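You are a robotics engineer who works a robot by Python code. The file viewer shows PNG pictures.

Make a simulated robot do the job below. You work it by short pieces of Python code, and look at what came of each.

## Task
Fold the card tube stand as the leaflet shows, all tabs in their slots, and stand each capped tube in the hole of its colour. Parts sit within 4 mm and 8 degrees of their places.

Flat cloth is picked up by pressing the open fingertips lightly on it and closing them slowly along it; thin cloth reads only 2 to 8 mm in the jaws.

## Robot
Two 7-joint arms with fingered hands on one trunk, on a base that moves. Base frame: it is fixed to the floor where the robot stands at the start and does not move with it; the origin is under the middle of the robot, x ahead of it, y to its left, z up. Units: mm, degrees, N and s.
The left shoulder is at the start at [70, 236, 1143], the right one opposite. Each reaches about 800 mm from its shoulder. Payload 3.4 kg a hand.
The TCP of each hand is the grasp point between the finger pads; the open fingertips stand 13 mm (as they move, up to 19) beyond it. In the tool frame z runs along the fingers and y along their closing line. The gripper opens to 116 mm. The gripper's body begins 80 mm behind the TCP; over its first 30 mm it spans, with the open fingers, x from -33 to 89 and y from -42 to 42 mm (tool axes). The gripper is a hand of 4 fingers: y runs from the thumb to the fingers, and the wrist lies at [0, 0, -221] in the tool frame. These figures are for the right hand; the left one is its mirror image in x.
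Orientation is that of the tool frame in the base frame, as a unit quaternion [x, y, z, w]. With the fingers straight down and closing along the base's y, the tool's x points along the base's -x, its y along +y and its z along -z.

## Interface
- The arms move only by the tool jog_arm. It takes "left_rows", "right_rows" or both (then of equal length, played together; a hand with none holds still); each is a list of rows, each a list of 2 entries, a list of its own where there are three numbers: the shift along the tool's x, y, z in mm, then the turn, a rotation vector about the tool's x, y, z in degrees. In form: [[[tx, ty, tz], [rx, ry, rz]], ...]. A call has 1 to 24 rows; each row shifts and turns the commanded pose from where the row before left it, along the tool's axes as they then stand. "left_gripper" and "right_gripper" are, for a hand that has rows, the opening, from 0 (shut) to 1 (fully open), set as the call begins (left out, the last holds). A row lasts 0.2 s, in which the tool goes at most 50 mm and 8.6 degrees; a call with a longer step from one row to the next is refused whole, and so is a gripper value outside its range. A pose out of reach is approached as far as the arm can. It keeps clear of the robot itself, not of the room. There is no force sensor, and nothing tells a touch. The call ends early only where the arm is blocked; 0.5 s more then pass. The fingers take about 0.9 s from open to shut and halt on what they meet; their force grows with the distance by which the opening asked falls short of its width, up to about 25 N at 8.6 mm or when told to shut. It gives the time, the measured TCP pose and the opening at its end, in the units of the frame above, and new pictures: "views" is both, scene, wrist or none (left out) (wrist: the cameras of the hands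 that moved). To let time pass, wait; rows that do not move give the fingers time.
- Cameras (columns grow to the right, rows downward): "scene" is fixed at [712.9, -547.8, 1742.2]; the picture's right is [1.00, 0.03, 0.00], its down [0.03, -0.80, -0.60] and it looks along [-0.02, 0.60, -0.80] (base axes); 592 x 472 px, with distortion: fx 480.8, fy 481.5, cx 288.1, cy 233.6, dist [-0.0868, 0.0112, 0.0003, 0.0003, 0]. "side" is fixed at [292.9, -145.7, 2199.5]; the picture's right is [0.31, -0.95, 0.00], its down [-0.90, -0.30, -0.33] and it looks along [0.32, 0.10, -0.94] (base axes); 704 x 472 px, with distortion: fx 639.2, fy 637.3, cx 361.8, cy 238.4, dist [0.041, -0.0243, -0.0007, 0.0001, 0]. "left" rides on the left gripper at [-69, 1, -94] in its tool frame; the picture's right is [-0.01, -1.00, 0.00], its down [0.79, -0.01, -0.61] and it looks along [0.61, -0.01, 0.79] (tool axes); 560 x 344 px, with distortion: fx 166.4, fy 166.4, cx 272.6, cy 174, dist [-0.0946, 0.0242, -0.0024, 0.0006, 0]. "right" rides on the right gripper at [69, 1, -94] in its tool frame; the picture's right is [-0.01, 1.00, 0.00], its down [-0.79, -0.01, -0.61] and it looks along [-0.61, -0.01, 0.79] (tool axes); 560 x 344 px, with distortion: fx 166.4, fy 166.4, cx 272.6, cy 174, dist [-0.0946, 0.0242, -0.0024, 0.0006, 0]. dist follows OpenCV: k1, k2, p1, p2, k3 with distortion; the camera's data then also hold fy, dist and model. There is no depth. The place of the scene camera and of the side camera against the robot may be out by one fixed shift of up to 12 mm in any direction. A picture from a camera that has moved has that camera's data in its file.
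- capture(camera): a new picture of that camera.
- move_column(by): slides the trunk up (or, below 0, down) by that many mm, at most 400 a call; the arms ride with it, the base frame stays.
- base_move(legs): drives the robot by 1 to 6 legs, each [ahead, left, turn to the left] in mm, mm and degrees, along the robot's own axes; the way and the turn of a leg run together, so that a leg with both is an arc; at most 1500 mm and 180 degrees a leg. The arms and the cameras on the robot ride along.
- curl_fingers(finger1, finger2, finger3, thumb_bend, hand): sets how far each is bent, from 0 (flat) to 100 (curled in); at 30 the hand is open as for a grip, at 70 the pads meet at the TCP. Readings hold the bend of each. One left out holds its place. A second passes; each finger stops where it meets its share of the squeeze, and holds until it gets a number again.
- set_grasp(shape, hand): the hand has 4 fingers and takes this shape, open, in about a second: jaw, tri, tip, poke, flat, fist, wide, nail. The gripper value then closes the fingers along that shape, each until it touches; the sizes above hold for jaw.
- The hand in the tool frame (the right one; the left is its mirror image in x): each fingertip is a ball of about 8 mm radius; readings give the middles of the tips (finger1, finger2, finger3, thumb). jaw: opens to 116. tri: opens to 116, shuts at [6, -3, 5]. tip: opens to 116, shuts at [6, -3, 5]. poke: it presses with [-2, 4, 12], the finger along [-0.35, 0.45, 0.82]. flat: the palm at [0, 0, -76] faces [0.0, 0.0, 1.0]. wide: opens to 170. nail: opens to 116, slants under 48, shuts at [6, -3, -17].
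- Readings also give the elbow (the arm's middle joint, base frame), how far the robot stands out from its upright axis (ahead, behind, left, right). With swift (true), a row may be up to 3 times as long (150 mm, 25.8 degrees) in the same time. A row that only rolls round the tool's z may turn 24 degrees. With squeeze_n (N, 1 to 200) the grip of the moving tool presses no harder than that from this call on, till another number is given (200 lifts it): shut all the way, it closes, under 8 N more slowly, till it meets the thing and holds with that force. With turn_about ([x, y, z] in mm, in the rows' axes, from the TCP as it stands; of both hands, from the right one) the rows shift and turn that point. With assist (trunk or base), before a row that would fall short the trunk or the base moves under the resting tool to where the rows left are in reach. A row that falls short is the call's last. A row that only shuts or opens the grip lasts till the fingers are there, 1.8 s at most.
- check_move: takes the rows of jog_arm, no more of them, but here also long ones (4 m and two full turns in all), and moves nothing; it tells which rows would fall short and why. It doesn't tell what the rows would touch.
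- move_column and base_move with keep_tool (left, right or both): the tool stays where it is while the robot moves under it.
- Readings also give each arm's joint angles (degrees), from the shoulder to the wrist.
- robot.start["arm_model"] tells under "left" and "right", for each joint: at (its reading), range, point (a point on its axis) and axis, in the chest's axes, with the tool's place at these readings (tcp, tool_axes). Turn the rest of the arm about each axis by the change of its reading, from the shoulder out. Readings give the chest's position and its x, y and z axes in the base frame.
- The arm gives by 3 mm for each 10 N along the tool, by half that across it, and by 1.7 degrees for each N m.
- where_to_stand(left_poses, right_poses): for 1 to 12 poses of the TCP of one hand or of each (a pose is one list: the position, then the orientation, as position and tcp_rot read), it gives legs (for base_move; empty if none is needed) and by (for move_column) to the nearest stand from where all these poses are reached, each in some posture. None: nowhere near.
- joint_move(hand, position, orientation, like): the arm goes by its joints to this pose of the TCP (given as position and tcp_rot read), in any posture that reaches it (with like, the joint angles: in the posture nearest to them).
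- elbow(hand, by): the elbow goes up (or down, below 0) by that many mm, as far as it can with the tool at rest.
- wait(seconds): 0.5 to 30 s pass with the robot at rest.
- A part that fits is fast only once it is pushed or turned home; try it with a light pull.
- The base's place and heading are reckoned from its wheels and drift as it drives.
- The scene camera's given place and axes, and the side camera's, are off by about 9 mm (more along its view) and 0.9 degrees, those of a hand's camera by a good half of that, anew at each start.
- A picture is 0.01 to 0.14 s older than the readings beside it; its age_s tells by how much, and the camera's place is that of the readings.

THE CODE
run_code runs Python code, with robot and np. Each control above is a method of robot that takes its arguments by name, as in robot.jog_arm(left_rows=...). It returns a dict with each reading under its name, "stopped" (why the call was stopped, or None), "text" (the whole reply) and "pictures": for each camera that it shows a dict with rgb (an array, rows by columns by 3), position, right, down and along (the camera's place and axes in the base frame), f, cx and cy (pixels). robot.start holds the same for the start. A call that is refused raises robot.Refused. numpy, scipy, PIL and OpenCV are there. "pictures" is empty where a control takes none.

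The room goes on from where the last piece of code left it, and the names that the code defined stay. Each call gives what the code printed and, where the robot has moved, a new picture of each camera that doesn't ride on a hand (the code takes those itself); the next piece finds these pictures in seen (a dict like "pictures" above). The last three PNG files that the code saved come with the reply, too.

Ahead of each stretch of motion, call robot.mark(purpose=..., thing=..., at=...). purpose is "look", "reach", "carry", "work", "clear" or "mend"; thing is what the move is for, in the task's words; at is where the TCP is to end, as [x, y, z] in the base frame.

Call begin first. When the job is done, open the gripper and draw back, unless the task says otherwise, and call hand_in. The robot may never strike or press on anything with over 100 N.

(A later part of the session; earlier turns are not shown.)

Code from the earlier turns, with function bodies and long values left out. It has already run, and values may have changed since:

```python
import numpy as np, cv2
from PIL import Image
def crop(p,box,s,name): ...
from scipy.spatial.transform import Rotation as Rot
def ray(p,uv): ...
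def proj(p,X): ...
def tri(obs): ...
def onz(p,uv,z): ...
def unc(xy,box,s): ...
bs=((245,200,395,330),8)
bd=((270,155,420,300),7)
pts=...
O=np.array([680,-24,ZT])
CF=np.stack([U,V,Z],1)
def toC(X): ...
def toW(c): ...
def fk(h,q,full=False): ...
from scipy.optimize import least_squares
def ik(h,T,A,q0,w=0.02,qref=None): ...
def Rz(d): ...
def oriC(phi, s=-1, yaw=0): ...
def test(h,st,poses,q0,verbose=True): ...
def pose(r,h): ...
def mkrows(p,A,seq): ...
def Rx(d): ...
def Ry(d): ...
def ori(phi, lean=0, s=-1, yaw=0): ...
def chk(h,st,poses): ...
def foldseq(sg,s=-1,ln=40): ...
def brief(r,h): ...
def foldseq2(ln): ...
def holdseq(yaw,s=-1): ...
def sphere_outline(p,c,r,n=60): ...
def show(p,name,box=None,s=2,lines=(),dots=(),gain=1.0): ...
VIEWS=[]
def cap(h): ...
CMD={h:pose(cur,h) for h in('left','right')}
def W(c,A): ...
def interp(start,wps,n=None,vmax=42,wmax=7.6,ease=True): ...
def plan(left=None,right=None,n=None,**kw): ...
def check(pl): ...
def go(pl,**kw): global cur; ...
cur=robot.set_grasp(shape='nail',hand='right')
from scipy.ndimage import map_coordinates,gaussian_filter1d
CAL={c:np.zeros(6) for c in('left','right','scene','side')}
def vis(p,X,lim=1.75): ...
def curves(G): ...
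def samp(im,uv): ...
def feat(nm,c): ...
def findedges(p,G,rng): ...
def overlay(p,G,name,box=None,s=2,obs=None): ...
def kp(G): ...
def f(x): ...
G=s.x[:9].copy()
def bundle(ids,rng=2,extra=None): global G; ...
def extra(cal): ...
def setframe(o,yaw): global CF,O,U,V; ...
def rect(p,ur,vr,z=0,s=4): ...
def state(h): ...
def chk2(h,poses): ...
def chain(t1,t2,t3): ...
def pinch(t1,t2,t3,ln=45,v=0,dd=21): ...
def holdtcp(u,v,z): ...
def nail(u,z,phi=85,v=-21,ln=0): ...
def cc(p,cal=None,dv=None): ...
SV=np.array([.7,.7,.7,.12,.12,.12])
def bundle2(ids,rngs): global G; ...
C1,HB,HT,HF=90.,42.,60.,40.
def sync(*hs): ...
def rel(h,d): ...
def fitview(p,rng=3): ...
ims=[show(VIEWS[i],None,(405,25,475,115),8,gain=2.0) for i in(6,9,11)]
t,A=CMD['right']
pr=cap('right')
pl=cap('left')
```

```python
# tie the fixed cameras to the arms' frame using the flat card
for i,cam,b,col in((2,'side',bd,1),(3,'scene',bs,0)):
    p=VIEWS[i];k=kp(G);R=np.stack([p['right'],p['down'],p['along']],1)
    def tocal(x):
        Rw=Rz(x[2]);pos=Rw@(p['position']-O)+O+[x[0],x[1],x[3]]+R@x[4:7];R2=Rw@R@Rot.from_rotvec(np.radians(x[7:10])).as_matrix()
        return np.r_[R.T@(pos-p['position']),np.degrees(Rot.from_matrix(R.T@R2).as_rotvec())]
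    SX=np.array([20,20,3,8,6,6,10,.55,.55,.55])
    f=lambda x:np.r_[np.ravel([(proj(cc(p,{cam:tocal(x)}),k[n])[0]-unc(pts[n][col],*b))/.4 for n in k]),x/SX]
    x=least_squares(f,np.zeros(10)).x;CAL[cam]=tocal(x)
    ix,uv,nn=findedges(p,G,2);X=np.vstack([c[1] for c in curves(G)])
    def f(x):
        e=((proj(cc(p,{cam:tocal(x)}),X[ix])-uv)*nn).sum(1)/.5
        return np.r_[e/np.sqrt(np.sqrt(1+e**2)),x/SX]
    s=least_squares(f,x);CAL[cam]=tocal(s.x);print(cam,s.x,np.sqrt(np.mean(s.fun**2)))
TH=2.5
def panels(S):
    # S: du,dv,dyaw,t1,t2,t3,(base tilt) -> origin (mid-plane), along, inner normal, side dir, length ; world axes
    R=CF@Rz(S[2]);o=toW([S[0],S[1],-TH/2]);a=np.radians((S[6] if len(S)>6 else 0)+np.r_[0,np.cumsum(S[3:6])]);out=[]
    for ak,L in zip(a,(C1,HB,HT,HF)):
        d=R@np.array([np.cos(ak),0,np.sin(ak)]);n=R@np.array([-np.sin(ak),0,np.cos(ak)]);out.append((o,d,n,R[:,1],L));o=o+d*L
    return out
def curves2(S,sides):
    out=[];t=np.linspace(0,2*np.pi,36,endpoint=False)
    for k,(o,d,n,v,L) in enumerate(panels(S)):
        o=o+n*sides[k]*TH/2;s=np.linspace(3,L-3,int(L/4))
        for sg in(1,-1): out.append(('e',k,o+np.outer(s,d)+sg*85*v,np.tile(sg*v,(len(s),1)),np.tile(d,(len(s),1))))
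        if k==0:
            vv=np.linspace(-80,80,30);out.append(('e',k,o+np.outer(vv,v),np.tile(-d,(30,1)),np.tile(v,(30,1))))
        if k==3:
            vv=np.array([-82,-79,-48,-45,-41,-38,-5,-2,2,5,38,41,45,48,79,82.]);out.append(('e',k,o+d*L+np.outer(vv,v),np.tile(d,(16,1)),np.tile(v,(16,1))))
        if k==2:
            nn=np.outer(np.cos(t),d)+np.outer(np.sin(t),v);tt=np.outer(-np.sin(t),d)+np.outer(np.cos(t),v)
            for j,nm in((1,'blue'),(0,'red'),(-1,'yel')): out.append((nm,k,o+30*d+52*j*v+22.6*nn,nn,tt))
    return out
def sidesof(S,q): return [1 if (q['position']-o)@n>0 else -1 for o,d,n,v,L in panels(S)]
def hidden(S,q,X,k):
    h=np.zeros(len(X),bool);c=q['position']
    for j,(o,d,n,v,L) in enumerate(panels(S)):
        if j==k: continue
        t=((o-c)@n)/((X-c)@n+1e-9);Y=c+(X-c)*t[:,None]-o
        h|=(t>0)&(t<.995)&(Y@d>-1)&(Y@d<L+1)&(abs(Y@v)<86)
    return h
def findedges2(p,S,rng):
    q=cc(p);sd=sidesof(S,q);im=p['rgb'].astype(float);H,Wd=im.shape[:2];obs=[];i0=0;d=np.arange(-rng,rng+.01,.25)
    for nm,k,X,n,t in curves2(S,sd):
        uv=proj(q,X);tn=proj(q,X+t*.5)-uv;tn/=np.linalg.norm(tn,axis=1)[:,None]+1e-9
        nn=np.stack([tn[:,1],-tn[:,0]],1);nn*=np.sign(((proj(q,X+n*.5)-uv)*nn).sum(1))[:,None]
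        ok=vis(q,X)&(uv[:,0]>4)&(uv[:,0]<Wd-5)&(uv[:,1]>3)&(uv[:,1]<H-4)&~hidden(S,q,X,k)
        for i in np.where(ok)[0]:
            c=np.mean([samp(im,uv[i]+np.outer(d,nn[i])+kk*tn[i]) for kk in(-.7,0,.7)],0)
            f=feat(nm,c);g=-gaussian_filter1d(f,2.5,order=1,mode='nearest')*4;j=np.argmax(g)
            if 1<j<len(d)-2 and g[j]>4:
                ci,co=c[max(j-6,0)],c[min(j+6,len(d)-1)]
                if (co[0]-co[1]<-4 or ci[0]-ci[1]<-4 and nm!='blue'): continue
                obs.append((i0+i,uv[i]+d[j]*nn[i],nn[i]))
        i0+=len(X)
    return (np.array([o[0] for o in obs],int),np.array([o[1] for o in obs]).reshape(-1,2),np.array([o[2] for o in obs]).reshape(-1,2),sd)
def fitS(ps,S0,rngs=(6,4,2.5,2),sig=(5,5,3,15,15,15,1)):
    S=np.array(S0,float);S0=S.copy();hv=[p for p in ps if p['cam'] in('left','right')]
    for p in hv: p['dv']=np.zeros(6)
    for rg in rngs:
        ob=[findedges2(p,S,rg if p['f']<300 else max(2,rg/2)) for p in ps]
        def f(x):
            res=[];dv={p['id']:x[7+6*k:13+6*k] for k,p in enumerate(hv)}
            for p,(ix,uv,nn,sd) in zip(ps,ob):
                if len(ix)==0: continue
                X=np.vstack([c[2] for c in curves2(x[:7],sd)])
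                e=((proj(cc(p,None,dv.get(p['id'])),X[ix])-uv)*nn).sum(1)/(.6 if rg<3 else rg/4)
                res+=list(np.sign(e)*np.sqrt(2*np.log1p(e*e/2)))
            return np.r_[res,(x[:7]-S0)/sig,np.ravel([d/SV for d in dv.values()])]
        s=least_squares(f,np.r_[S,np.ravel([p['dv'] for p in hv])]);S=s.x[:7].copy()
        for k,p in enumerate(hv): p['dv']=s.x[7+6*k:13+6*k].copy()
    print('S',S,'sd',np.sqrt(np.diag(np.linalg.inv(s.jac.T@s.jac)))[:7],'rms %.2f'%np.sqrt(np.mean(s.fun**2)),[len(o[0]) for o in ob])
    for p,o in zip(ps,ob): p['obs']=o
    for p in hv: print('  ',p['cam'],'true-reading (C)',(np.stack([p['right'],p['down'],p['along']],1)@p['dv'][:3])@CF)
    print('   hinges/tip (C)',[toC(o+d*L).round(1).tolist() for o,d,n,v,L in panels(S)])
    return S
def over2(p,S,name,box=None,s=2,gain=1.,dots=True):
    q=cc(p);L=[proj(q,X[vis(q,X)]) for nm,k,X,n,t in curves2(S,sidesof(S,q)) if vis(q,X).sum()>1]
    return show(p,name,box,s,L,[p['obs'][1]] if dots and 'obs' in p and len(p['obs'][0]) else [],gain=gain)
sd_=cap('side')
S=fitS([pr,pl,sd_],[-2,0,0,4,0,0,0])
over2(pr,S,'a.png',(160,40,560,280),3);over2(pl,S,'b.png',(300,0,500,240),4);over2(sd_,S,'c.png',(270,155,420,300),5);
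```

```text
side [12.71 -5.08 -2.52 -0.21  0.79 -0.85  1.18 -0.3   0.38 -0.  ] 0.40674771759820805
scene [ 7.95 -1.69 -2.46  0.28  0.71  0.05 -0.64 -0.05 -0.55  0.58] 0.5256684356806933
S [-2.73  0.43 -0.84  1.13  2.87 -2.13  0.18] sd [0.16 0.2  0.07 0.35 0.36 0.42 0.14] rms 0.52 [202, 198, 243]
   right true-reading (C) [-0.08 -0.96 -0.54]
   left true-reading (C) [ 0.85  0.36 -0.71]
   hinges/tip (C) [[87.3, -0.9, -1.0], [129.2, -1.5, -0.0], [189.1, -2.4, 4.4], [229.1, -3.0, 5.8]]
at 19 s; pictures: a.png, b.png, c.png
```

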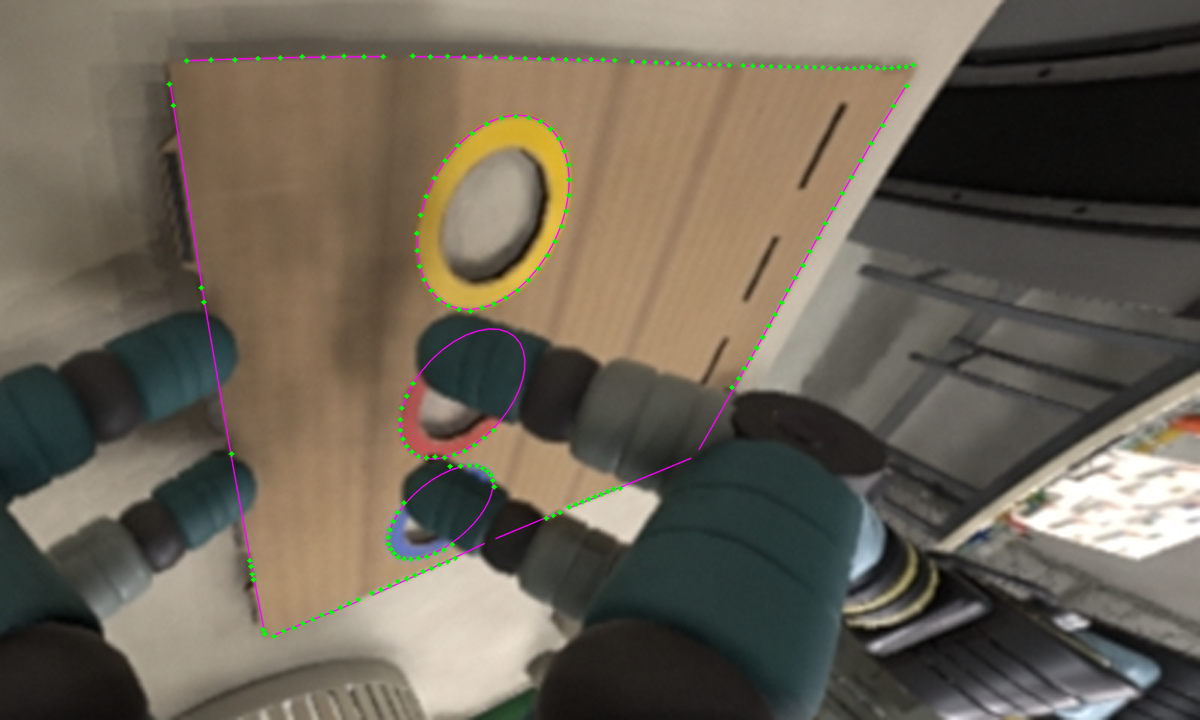

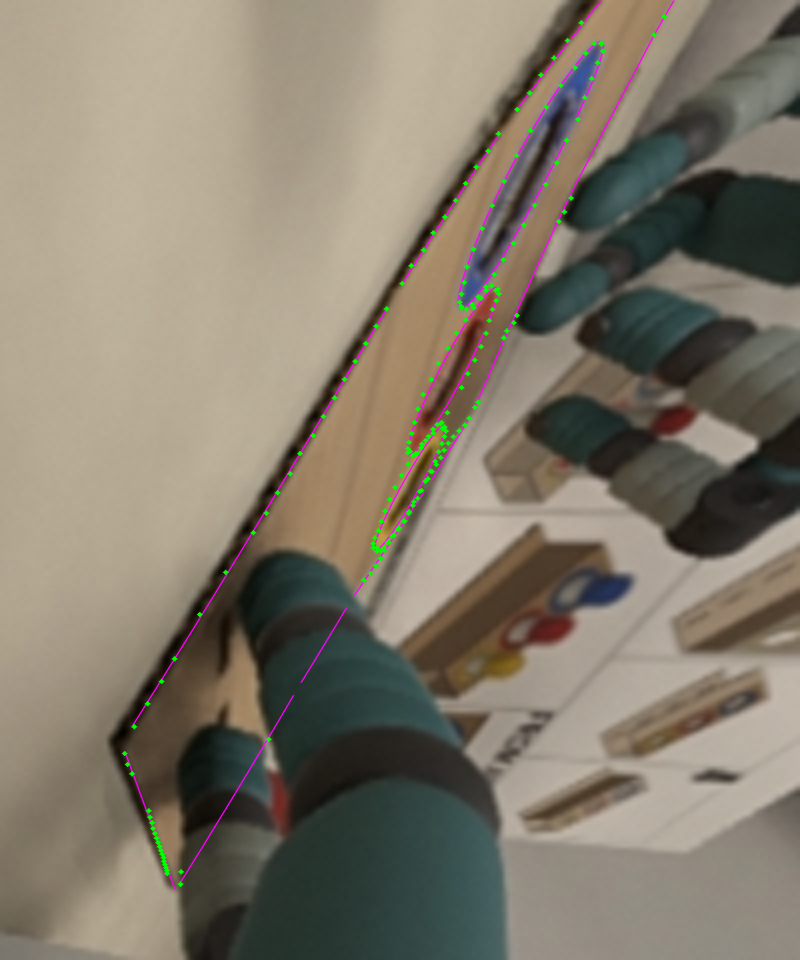

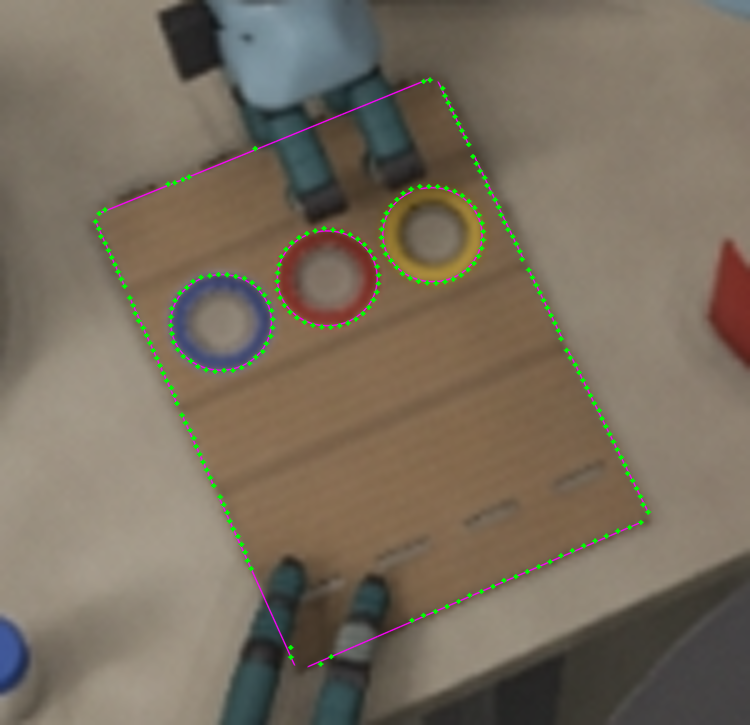

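```python
A68=ori(68);Pt=np.array([0,-27,-14.8])+A68.T@np.array([-4.1,0,-8.7]);print(Pt,toC(CMD['right'][0]+CMD['right'][1]@Pt))
def hook(th,rad,phi,v=-22):
    A=ori(phi);c=np.array([87.3+rad*np.cos(np.radians(th)),v,-1.25+rad*np.sin(np.radians(th))]);return c-A@Pt,A
seq=[W(*hook(th,138.8-.6*(th-3)/47,68+(th-3)*.8,-22-(th-3)*0.02)) for th in (4.5,7,10,14,18,22,26,30,34,38,42,46,49,50)]
robot.mark(purpose='work',thing='card: fold the back wall up (step 2)',at=seq[-1][0].tolist())
go({'right':seq});state('left')
print(cur['right_fingertips'])
pr=cap('right');pl=cap('left');sd_=cap('side')
S1=S.copy();S1[3:6]=(46,5,2)
over2(pr,S1,'a.png',dots=False);over2(pl,S1,'b.png',dots=False);
```

```text
[  0.   -26.46  -5.2 ] [225.9 -22.    6.3]
right tcpC [154.31 -21.84  92.31] meas-cmd(C) [ 2.26  1.1  -0.19] rot(tool) [-0.17  0.06  0.25] open 43.9 q [  81.   40. -101.  111. -118.   77.   92.]
   tipsC [[124.1, -41.3, 99.3], [122.8, -2.4, 98.1], [176.6, -2.9, 113.6], [176.4, -41.3, 114.2]] bend [59.0, 59.0, 59.0, 48.0]
left tcpC [-13.01  88.61 -38.49] meas-cmd(C) [-0.8  -0.77  0.6 ] rot(tool) [ 0.7  -0.11  0.12] open 115.3 q [ -15.   29.  -40.  115. -161.   39.  -12.]
   tipsC [[-34.5, 130.2, -89.5], [-58.2, 100.3, -88.6], [13.7, 43.1, 5.3], [37.1, 71.1, 5.8]] bend [30.0, 30.0, 30.0, 27.0]
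[[19.6, 27.2, -14.8], [-19.3, 28.9, -14.0], [-19.0, -27.1, -14.6], [19.4, -27.2, -15.2]]
at 24 s; pictures: scene, side, a.png, b.png
```

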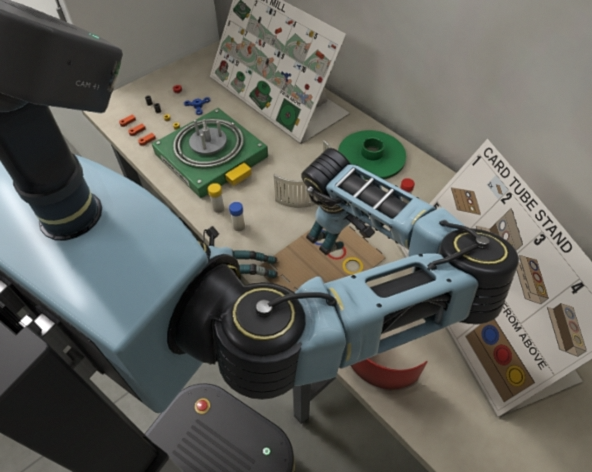

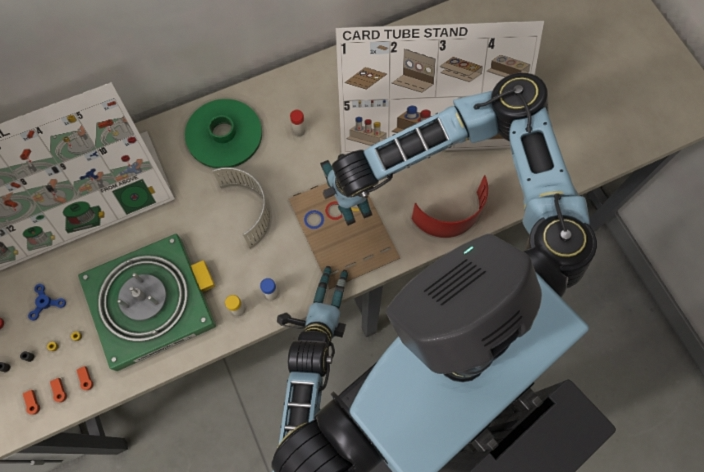

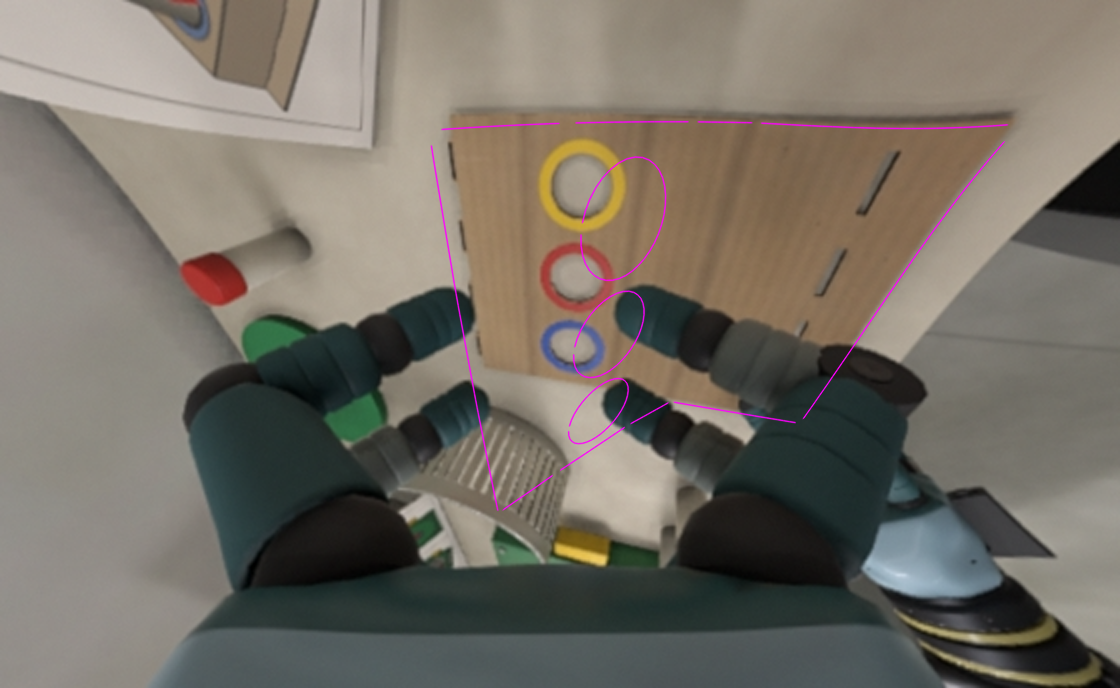

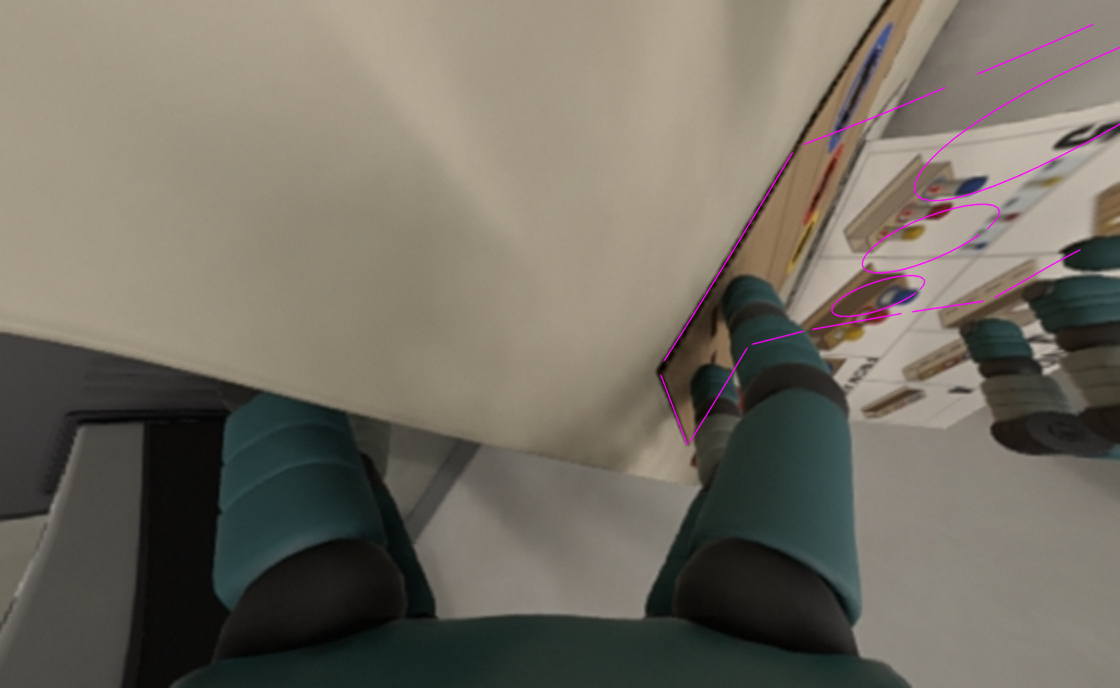

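```python
S=fitS([pr,pl,sd_],[-2.7,0.4,-0.8,1,0,0,0])
over2(pr,S,'a.png',(200,30,530,230),4);over2(pl,S,'b.png',(300,0,500,240),4);
print(cur['text'])
```

```text
S [-1.52 -0.28 -0.55 -0.95  2.57 -2.38  0.08] sd [0.17 0.21 0.08 0.4  0.4  0.44 0.18] rms 0.50 [237, 201, 185]
   right true-reading (C) [-0.6   0.56 -0.29]
   left true-reading (C) [ 0.5   0.41 -1.12]
   hinges/tip (C) [[88.5, -1.2, -1.1], [130.5, -1.6, -1.8], [190.4, -2.1, 0.0], [230.4, -2.5, -0.5]]
time_s: 23.6
left_position: [612.4, 15.7, 814.0]
left_tcp_rot: [0.667, -0.636, 0.266, -0.283]
left_opening: 115.3
left_shape: jaw
left_bend: [30.0, 30.0, 30.0, 27.0]
left_fingertips: [[-19.3, 66.3, 5.3], [18.9, 65.7, 4.3], [19.2, -65.7, 4.5], [-17.3, -66.7, 5.1]]
left_joint angles: [-15.1, 29.1, -40.0, 115.0, -160.8, 39.1, -11.5]
left_elbow: [160.3, -54.6, 1027.3]
right_position: [811.2, 41.6, 944.8]
right_tcp_rot: [0.9, -0.414, 0.056, -0.122]
right_opening: 43.9
right_shape: nail
right_bend: [59.0, 59.0, 59.0, 48.0]
right_fingertips: [[19.6, 27.2, -14.8], [-19.3, 28.9, -14.0], [-19.0, -27.1, -14.6], [19.4, -27.2, -15.2]]
right_joint angles: [81.3, 40.3, -100.9, 110.6, -118.3, 76.9, 91.5]
right_elbow: [926.9, -245.4, 1229.9]
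right joints allow a turn about the tool's z of: [120.0, -270.0]
trunk travel left (down, up): [-780.0, 160.0]
robot x, y, heading: [434.1, -272.7, 56.2]
stands out: [532.0, 263.0, 426.0, 457.0]
chest position: [440.3, -271.4, 1272.2]
chest axes: [[0.5563, 0.831, -0.0012], [-0.831, 0.5563, 0.0001], [0.0007, 0.001, 1.0]]
at 24 s; pictures: a.png, b.png
```

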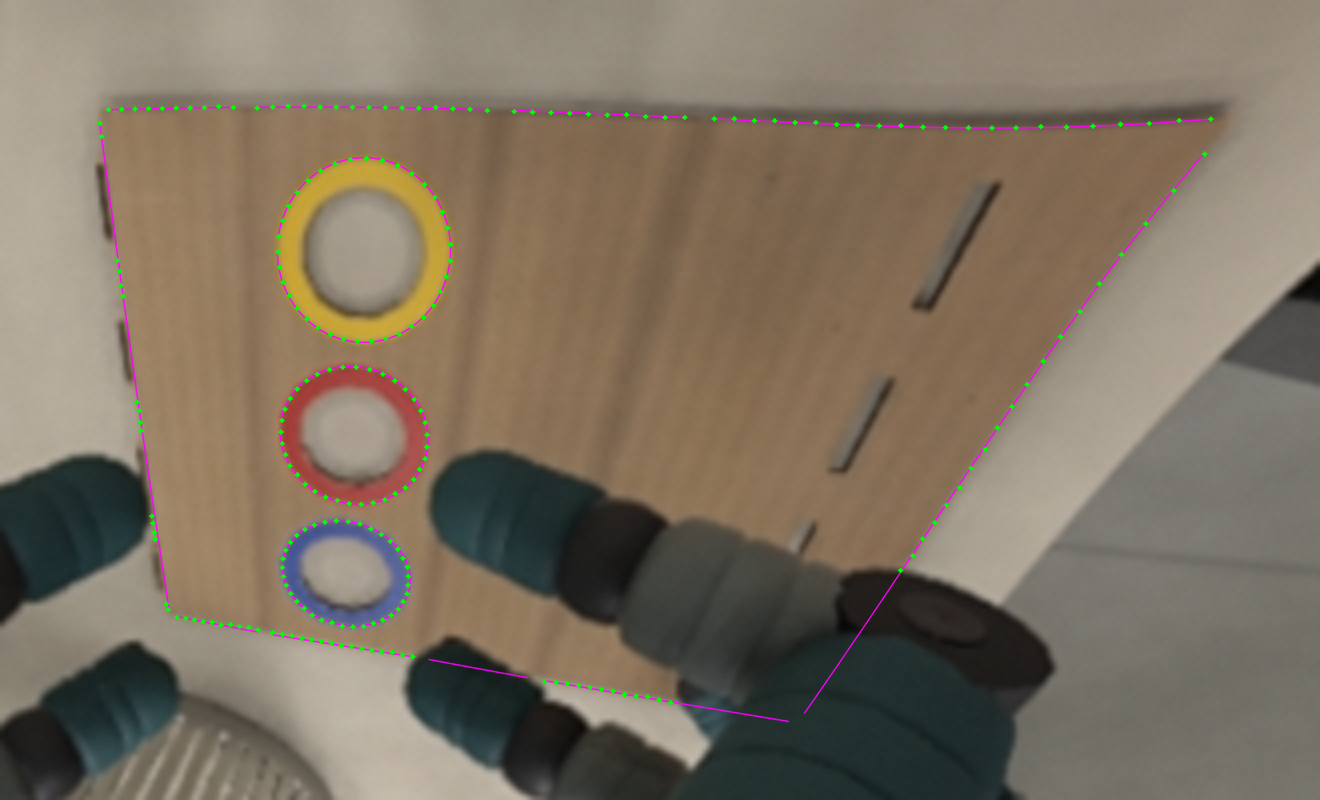

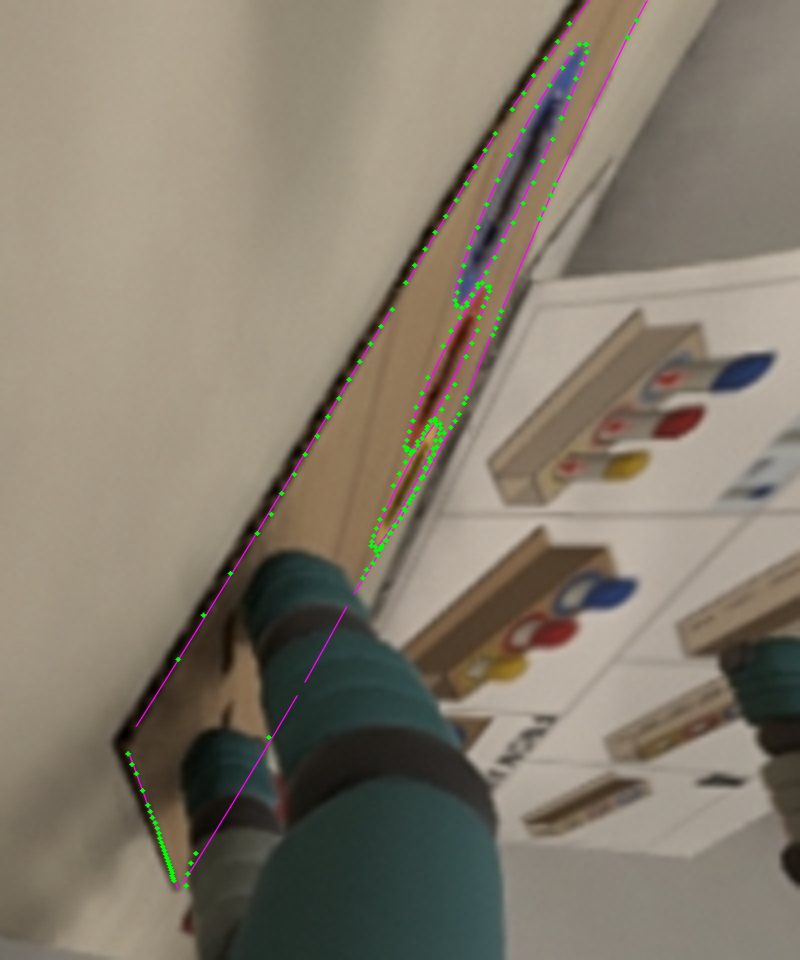

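```python
def tableedge(p,vs):
    q=cc(p);out=[]
    for v in vs:
        uu=np.arange(-50,-20,.1);X=np.array([toW([u,v,-TH]) for u in uu]);uv=proj(q,X)
        if uv.min()<2 or uv[:,0].max()>p['rgb'].shape[1]-2 or uv[:,1].max()>p['rgb'].shape[0]-2: continue
        g=gaussian_filter1d(samp(p['rgb'].astype(float),uv).mean(1),5,order=1,mode='nearest');out.append((v,round(uu[np.argmax(g)],1)))
    return out
print(tableedge(pr,range(-80,20,15)));print(tableedge(VIEWS[5],range(-80,70,20)));print(tableedge(VIEWS[4],range(-80,240,30)));print(tableedge(pl,range(-80,220,30)));print(tableedge(VIEWS[2],range(-120,240,40)))
TI=np.array([-18.7,-66.3,4.8]);TO=np.array([19.1,-65.6,4.9])
t,A=CMD['left'];print('cmd tips',toC(t+A@TI),toC(t+A@TO));ti0=toC(t+A@TI);AL0=CF.T@A
def lpose(du,dz,rho):
    A=AL0@Rz(rho);return ti0+[du,0,dz]-A@TI,A
c,A=lpose(-67,-1.5,10);print(c+A@TI,c+A@TO)
print(chk2('left',[lpose(0,-2.5,0),lpose(-25,-2.5,0),lpose(-50,-2.5,0),lpose(-67,-1.5,10),lpose(-72,-1.5,14),lpose(0,-2.5,0)]))
def scoop(u,z,phi,ln=0,v=-10,half=33):
    A=ori(phi,-ln);return np.array([u,v,z])-A@np.array([0,-half,5.]),A
print(chk2('right',[scoop(195,25,55),scoop(140,28,55),scoop(205,40,55),scoop(170,95,70,15),scoop(100,122,90,40),pinch(90,0,0),pinch(90,50,0),pinch(90,50,60)]))
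```

```text
[(-50, np.float64(-33.2)), (-35, np.float64(-33.2)), (-20, np.float64(-33.1)), (-5, np.float64(-33.3)), (10, np.float64(-33.2))]
[(-80, np.float64(-33.1)), (-60, np.float64(-33.3)), (-40, np.float64(-33.4)), (-20, np.float64(-33.1)), (0, np.float64(-33.1)), (20, np.float64(-32.5)), (40, np.float64(-33.0)), (60, np.float64(-32.3))]
[(-80, np.float64(-36.3)), (-50, np.float64(-36.3)), (-20, np.float64(-36.3)), (10, np.float64(-36.1)), (40, np.float64(-36.4)), (70, np.float64(-36.0)), (100, np.float64(-36.2)), (130, np.float64(-36.5)), (160, np.float64(-36.3)), (190, np.float64(-36.6))]
[(-80, np.float64(-34.3)), (-50, np.float64(-34.6)), (-20, np.float64(-34.7)), (10, np.float64(-34.9)), (40, np.float64(-32.8)), (70, np.float64(-27.3)), (100, np.float64(-33.9)), (130, np.float64(-34.7)), (160, np.float64(-35.4))]
[(-120, np.float64(-35.5)), (-80, np.float64(-35.4)), (-40, np.float64(-35.9)), (0, np.float64(-35.3)), (40, np.float64(-41.8)), (80, np.float64(-35.5)), (120, np.float64(-35.6)), (160, np.float64(-35.8)), (200, np.float64(-36.0))]
cmd tips [38.86 73.09  4.44] [15.26 43.56  3.79]
[-28.14  73.09   2.94] [-54.96  46.97  -2.34]
ok
ok
at 24 s; pictures: scene, side
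```

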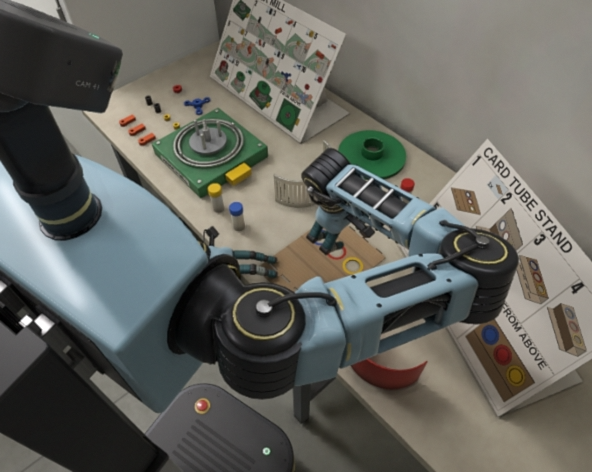

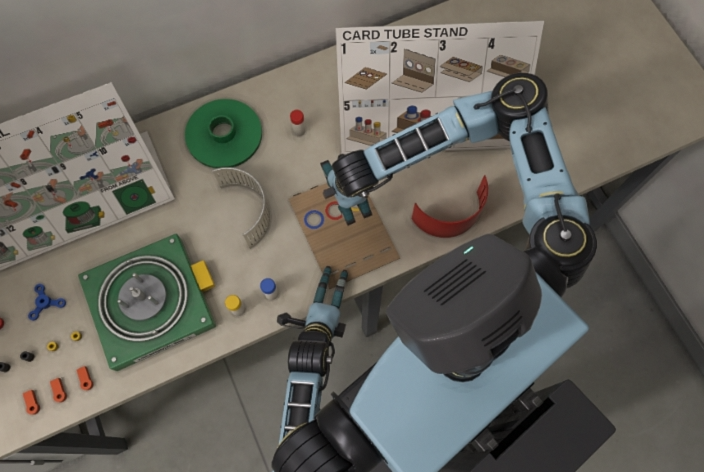

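```python
robot.mark(purpose='mend',thing='card: tip it over the table edge to get under the far edge',at=toW(lpose(-68,-1.5,10)[0]).tolist())
cur=robot.set_grasp(shape='jaw',hand='right');sync('right')
Ls=[lpose(*a) for a in((0,-1.5,0),(-2,-2.5,0),(-8,-2.5,0),(-17,-2.5,0),(-27,-2.5,0),(-37,-2.5,0),(-46,-2.5,0),(-53,-2.5,1),(-59,-2.3,3),(-63,-2,5.5),(-66,-1.7,8),(-67.5,-1.5,9.5),(-68,-1.5,10))]
Rs=interp(CMD['right'],[W(*scoop(200,70,75)),W(*scoop(195,30,57))],len(Ls))
go({'left':[W(*a) for a in Ls],'right':Rs},right_gripper=0.43)
print(cur['left_fingertips'],cur['right_fingertips'])
pr=cap('right');pl=cap('left');sd_=cap('side')
show(pr,'a.png');show(pl,'b.png');
```

```text
left tcpC [-74.68  98.31 -37.29] meas-cmd(C) [-0.49 -1.33  4.86] rot(tool) [ 1.19 -0.44 -0.49] open 115.5 q [ -30.   32.  -34.  122. -163.   33.  -26.]
   tipsC [[-87.1, 146.2, -85.7], [-113.9, 119.3, -89.4], [-56.4, 46.7, 2.0], [-29.5, 73.5, 10.3]] bend [30.0, 30.0, 32.0, 31.0]
right tcpC [169.7   -9.24  50.51] meas-cmd(C) [-0.35  0.76 -1.66] rot(tool) [0.34 0.07 0.16] open 49.6 q [ 71.  11. -91.  37. -76.  98.  40.]
   tipsC [[139.2, -28.9, 63.9], [139.3, 9.9, 64.6], [194.5, 9.9, 29.7], [194.6, -28.2, 28.6]] bend [53.0, 53.0, 53.0, 53.0]
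[[-19.3, 66.3, 5.3], [18.9, 65.7, 4.3], [19.0, -64.4, 6.0], [-19.7, -67.2, 3.9]] [[19.7, 32.8, 5.2], [-19.1, 33.3, 4.5], [-19.2, -32.1, 4.1], [18.9, -32.8, 5.0]]
at 28 s; pictures: scene, side, a.png, b.png
```

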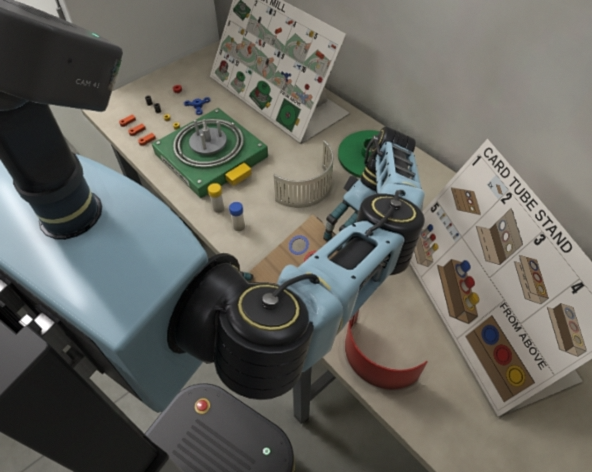

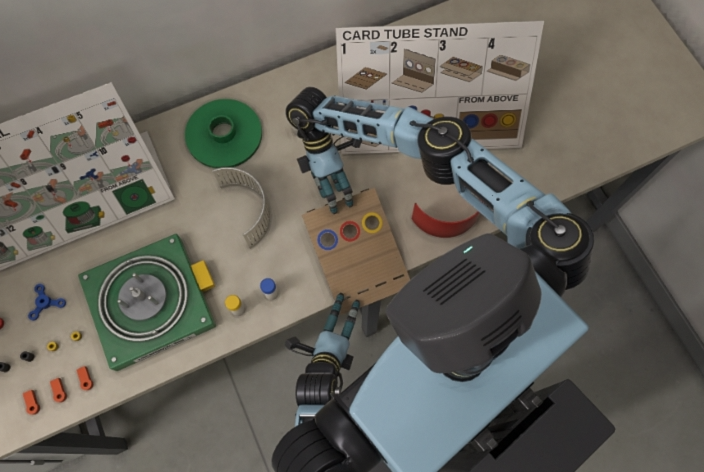

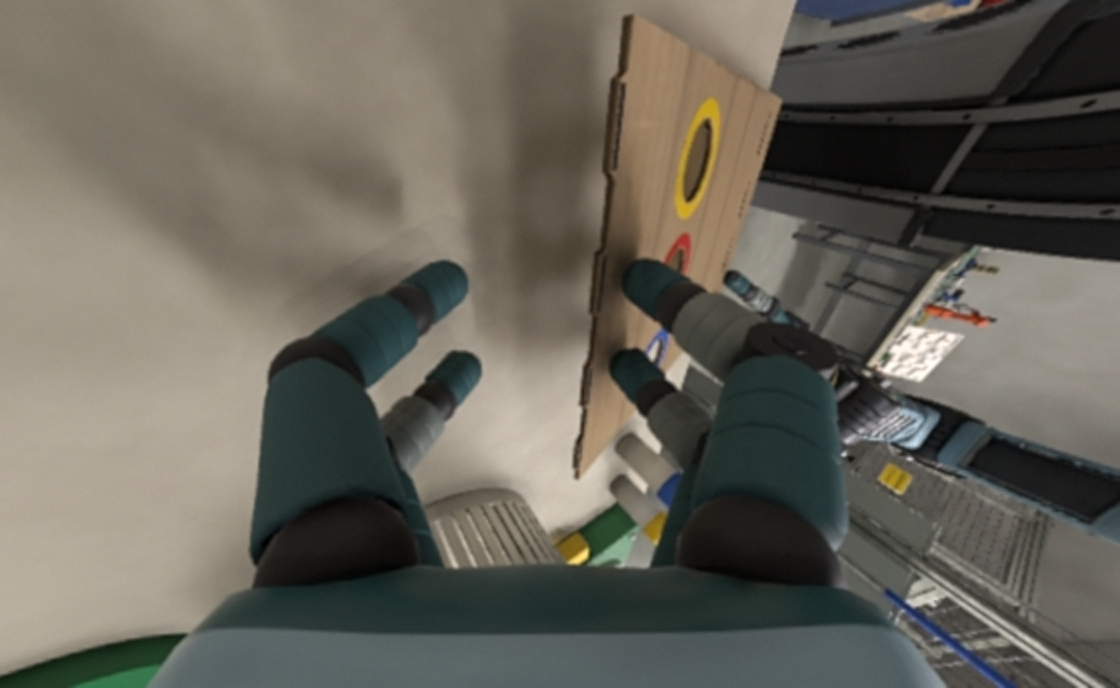

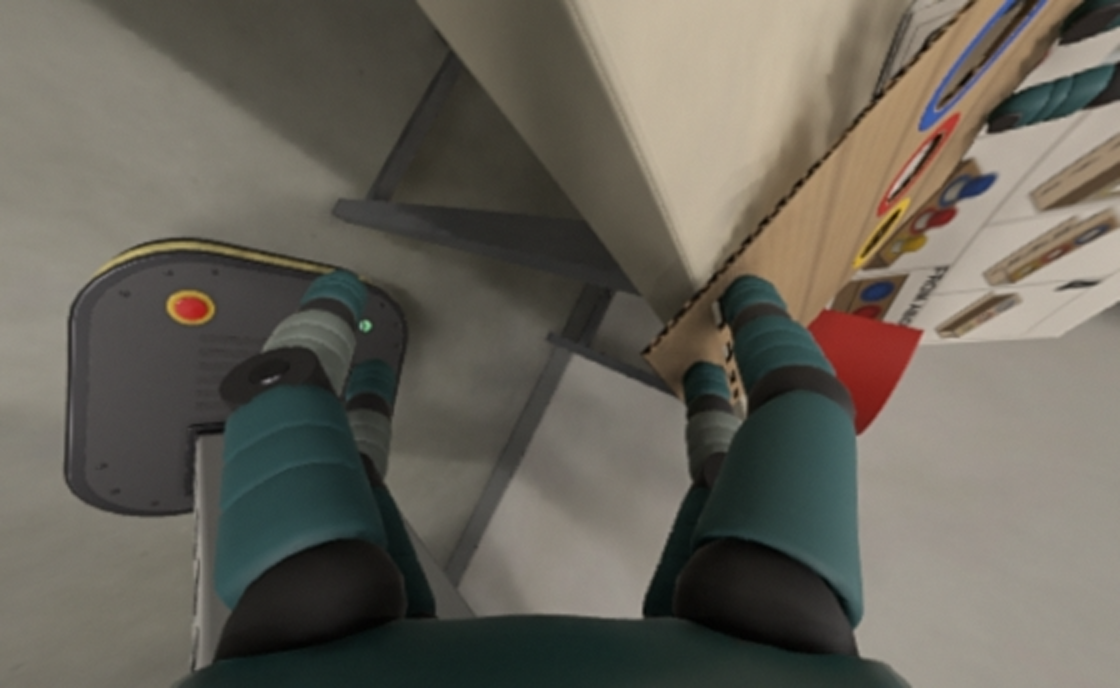

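```python
def panels(S):
    R=CF@Rz(S[2]);o=toW([S[0],S[1],-TH/2+S[7]]);a=np.radians(S[6]+np.r_[0,np.cumsum(S[3:6])]);out=[]
    for ak,L in zip(a,(C1,HB,HT,HF)):
        d=R@np.array([np.cos(ak),0,np.sin(ak)]);n=R@np.array([-np.sin(ak),0,np.cos(ak)]);out.append((o,d,n,R[:,1],L));o=o+d*L
    return out
def fitS(ps,S0,rngs=(6,4,2.5,2),sig=(5,5,3,15,15,15,.5,.3)):
    S=np.array(S0,float);S0=S.copy();hv=[p for p in ps if p['cam'] in('left','right')]
    for p in hv: p['dv']=np.zeros(6)
    for rg in rngs:
        ob=[findedges2(p,S,rg if p['f']<300 else max(2,rg/2)) for p in ps]
        def f(x):
            res=[];dv={p['id']:x[8+6*k:14+6*k] for k,p in enumerate(hv)}
            for p,(ix,uv,nn,sd) in zip(ps,ob):
                if len(ix)==0: continue
                X=np.vstack([c[2] for c in curves2(x[:8],sd)])
                e=((proj(cc(p,None,dv.get(p['id'])),X[ix])-uv)*nn).sum(1)/(.6 if rg<3 else rg/4)
                res+=list(np.sign(e)*np.sqrt(2*np.log1p(e*e/2)))
            return np.r_[res,(x[:8]-S0)/sig,np.ravel([d/SV for d in dv.values()])]
        s=least_squares(f,np.r_[S,np.ravel([p['dv'] for p in hv])]);S=s.x[:8].copy()
        for k,p in enumerate(hv): p['dv']=s.x[8+6*k:14+6*k].copy()
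    print('S',S,'sd',np.sqrt(np.diag(np.linalg.inv(s.jac.T@s.jac)))[:8],'rms %.2f'%np.sqrt(np.mean(s.fun**2)),[len(o[0]) for o in ob])
    for p,o in zip(ps,ob): p['obs']=o
    for p in hv: print('  ',p['cam'],'true-reading (C)',(np.stack([p['right'],p['down'],p['along']],1)@p['dv'][:3])@CF)
    print('   hinges/tip (C)',[toC(o+d*L).round(1).tolist() for o,d,n,v,L in panels(S)])
    return S
S=fitS([pr,pl,sd_],[-68,0,0,0,0,0,16,-9.5],rngs=(10,8,6,4,2.5,2),sig=(8,8,5,5,5,5,5,4))
over2(pr,S,'a.png',(240,0,440,250),4);over2(pl,S,'b.png',(300,0,560,240),4);over2(sd_,S,'c.png',(280,170,430,320),5);
```

```text
S [-66.39   2.05  -2.77  -0.77   0.67   1.22  17.83  -7.53] sd [0.21 0.22 0.07 0.41 0.38 0.4  0.17 0.54] rms 0.65 [190, 160, 242]
   right true-reading (C) [-0.24 -0.38  0.88]
   left true-reading (C) [-0.11 -0.04 -0.91]
   hinges/tip (C) [[19.2, -2.1, 18.8], [59.3, -4.0, 31.1], [116.4, -6.8, 49.4], [154.2, -8.6, 62.3]]
at 28 s; pictures: a.png, b.png, c.png
```

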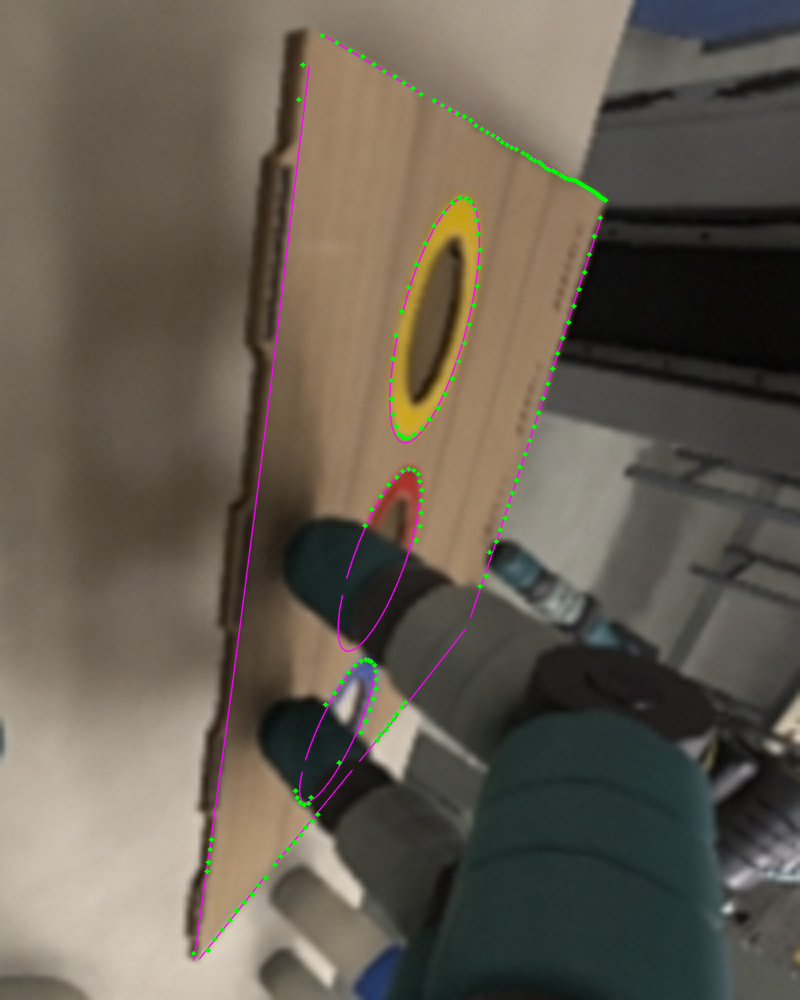

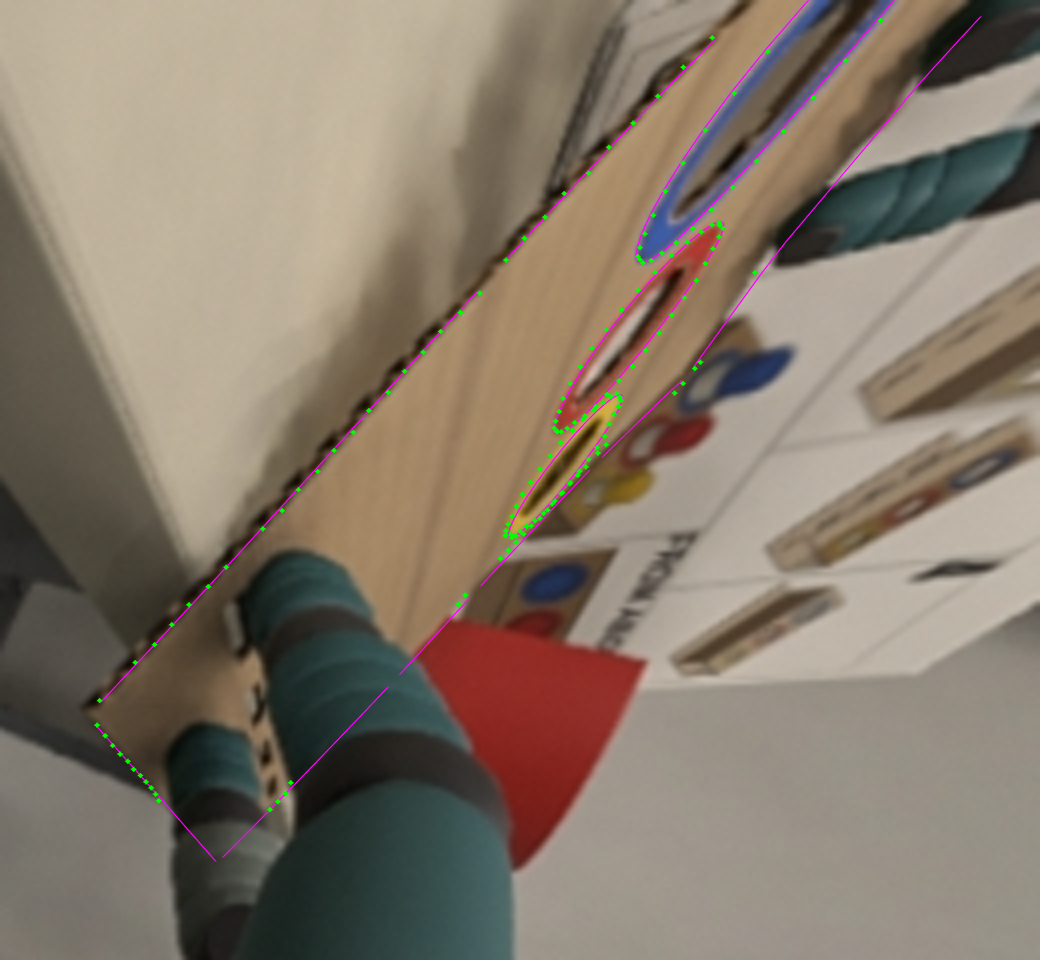

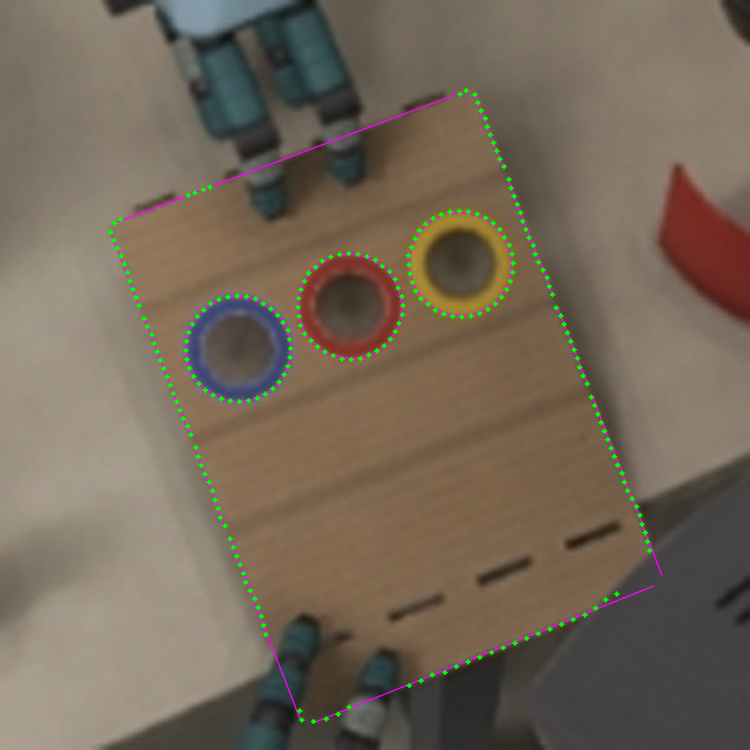

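```python
sync('right')
def under(hu,th,phi,ln=0,v=-8,rad=122,gap=9.0):
    t=np.radians(th);return scoop(hu+rad*np.cos(t)+gap*np.sin(t),-1.25+rad*np.sin(t)-gap*np.cos(t),phi,ln,v)
robot.mark(purpose='work',thing='card: fold the back wall up (step 2)',at=toW(under(89,50,72,12)[0]).tolist())
L0=lpose(-68,-1.5,10)
Rs=[scoop(188,30,57,0,-9),scoop(172,34,57,0,-9),scoop(155,38,57,0,-8),scoop(142,42,57,0,-8),under(24,26,57)]
Ls=[L0]*5
for du,dz,rho,th,phi,ln in((-67,-1.5,8,26.5,57,0),(-64,-1.8,5,27,57.5,0),(-59,-2.1,2,28,58,0),(-52,-2.4,0,30,59,1),(-43,-2.5,0,33,61,2),(-33,-2.5,0,36,63,4),(-23,-2.5,0,40,65.5,6),(-13,-2.5,0,44,68,8),(-5,-2.5,0,47,70,10),(0,-2.5,0,49,71.5,11.5),(1,-2.5,0,50,72,12)):
    Ls.append(lpose(du,dz,rho));Rs.append(under(24+(du+68)*65/69,th,phi,ln))
go({'left':[W(*a) for a in Ls],'right':[W(*a) for a in Rs]})
pr=cap('right');pl=cap('left');sd_=cap('side')
S=fitS([pr,pl,sd_],[-1,0,-2,50,0,0,0,0],rngs=(10,8,6,4,2.5,2),sig=(8,8,5,10,10,10,3,1))
over2(pr,S,'a.png');over2(pl,S,'b.png');over2(sd_,S,'c.png',(270,160,420,310),5);
```

```text
left tcpC [-14.71  89.55 -37.59] meas-cmd(C) [-3.49  0.17  4.  ] rot(tool) [ 1.4  -0.51  0.37] open 115.9 q [ -22.   20.  -31.  115. -157.   41.  -26.]
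   tipsC [[-35.5, 131.0, -89.0], [-59.2, 101.1, -88.4], [13.3, 43.6, 7.3], [34.4, 75.3, 6.0]] bend [30.0, 30.0, 29.0, 30.0]
right tcpC [144.96  -9.26 101.71] meas-cmd(C) [ 0.52 -0.22  0.44] rot(tool) [ 0.03 -0.33 -0.07] open 49.6 q [ 73.  39. -87.  87. -81.  80.  61.]
   tipsC [[110.9, -27.4, 103.0], [113.2, 10.3, 111.7], [176.1, 10.5, 90.9], [173.4, -26.6, 83.1]] bend [53.0, 53.0, 53.0, 53.0]
S [-8.39  3.86 -4.47 40.49 10.14  3.35  0.03  0.42] sd [0.22 0.2  0.08 0.34 0.35 0.35 0.15 0.46] rms 0.51 [219, 187, 204]
   right true-reading (C) [ 0.08 -1.52  1.17]
   left true-reading (C) [ 0.82 -0.7  -0.8 ]
   hinges/tip (C) [[81.3, -3.2, -0.8], [113.2, -5.7, 26.5], [151.1, -8.6, 72.9], [174.5, -10.5, 105.3]]
at 31 s; pictures: scene, side, a.png, b.png, c.png
```

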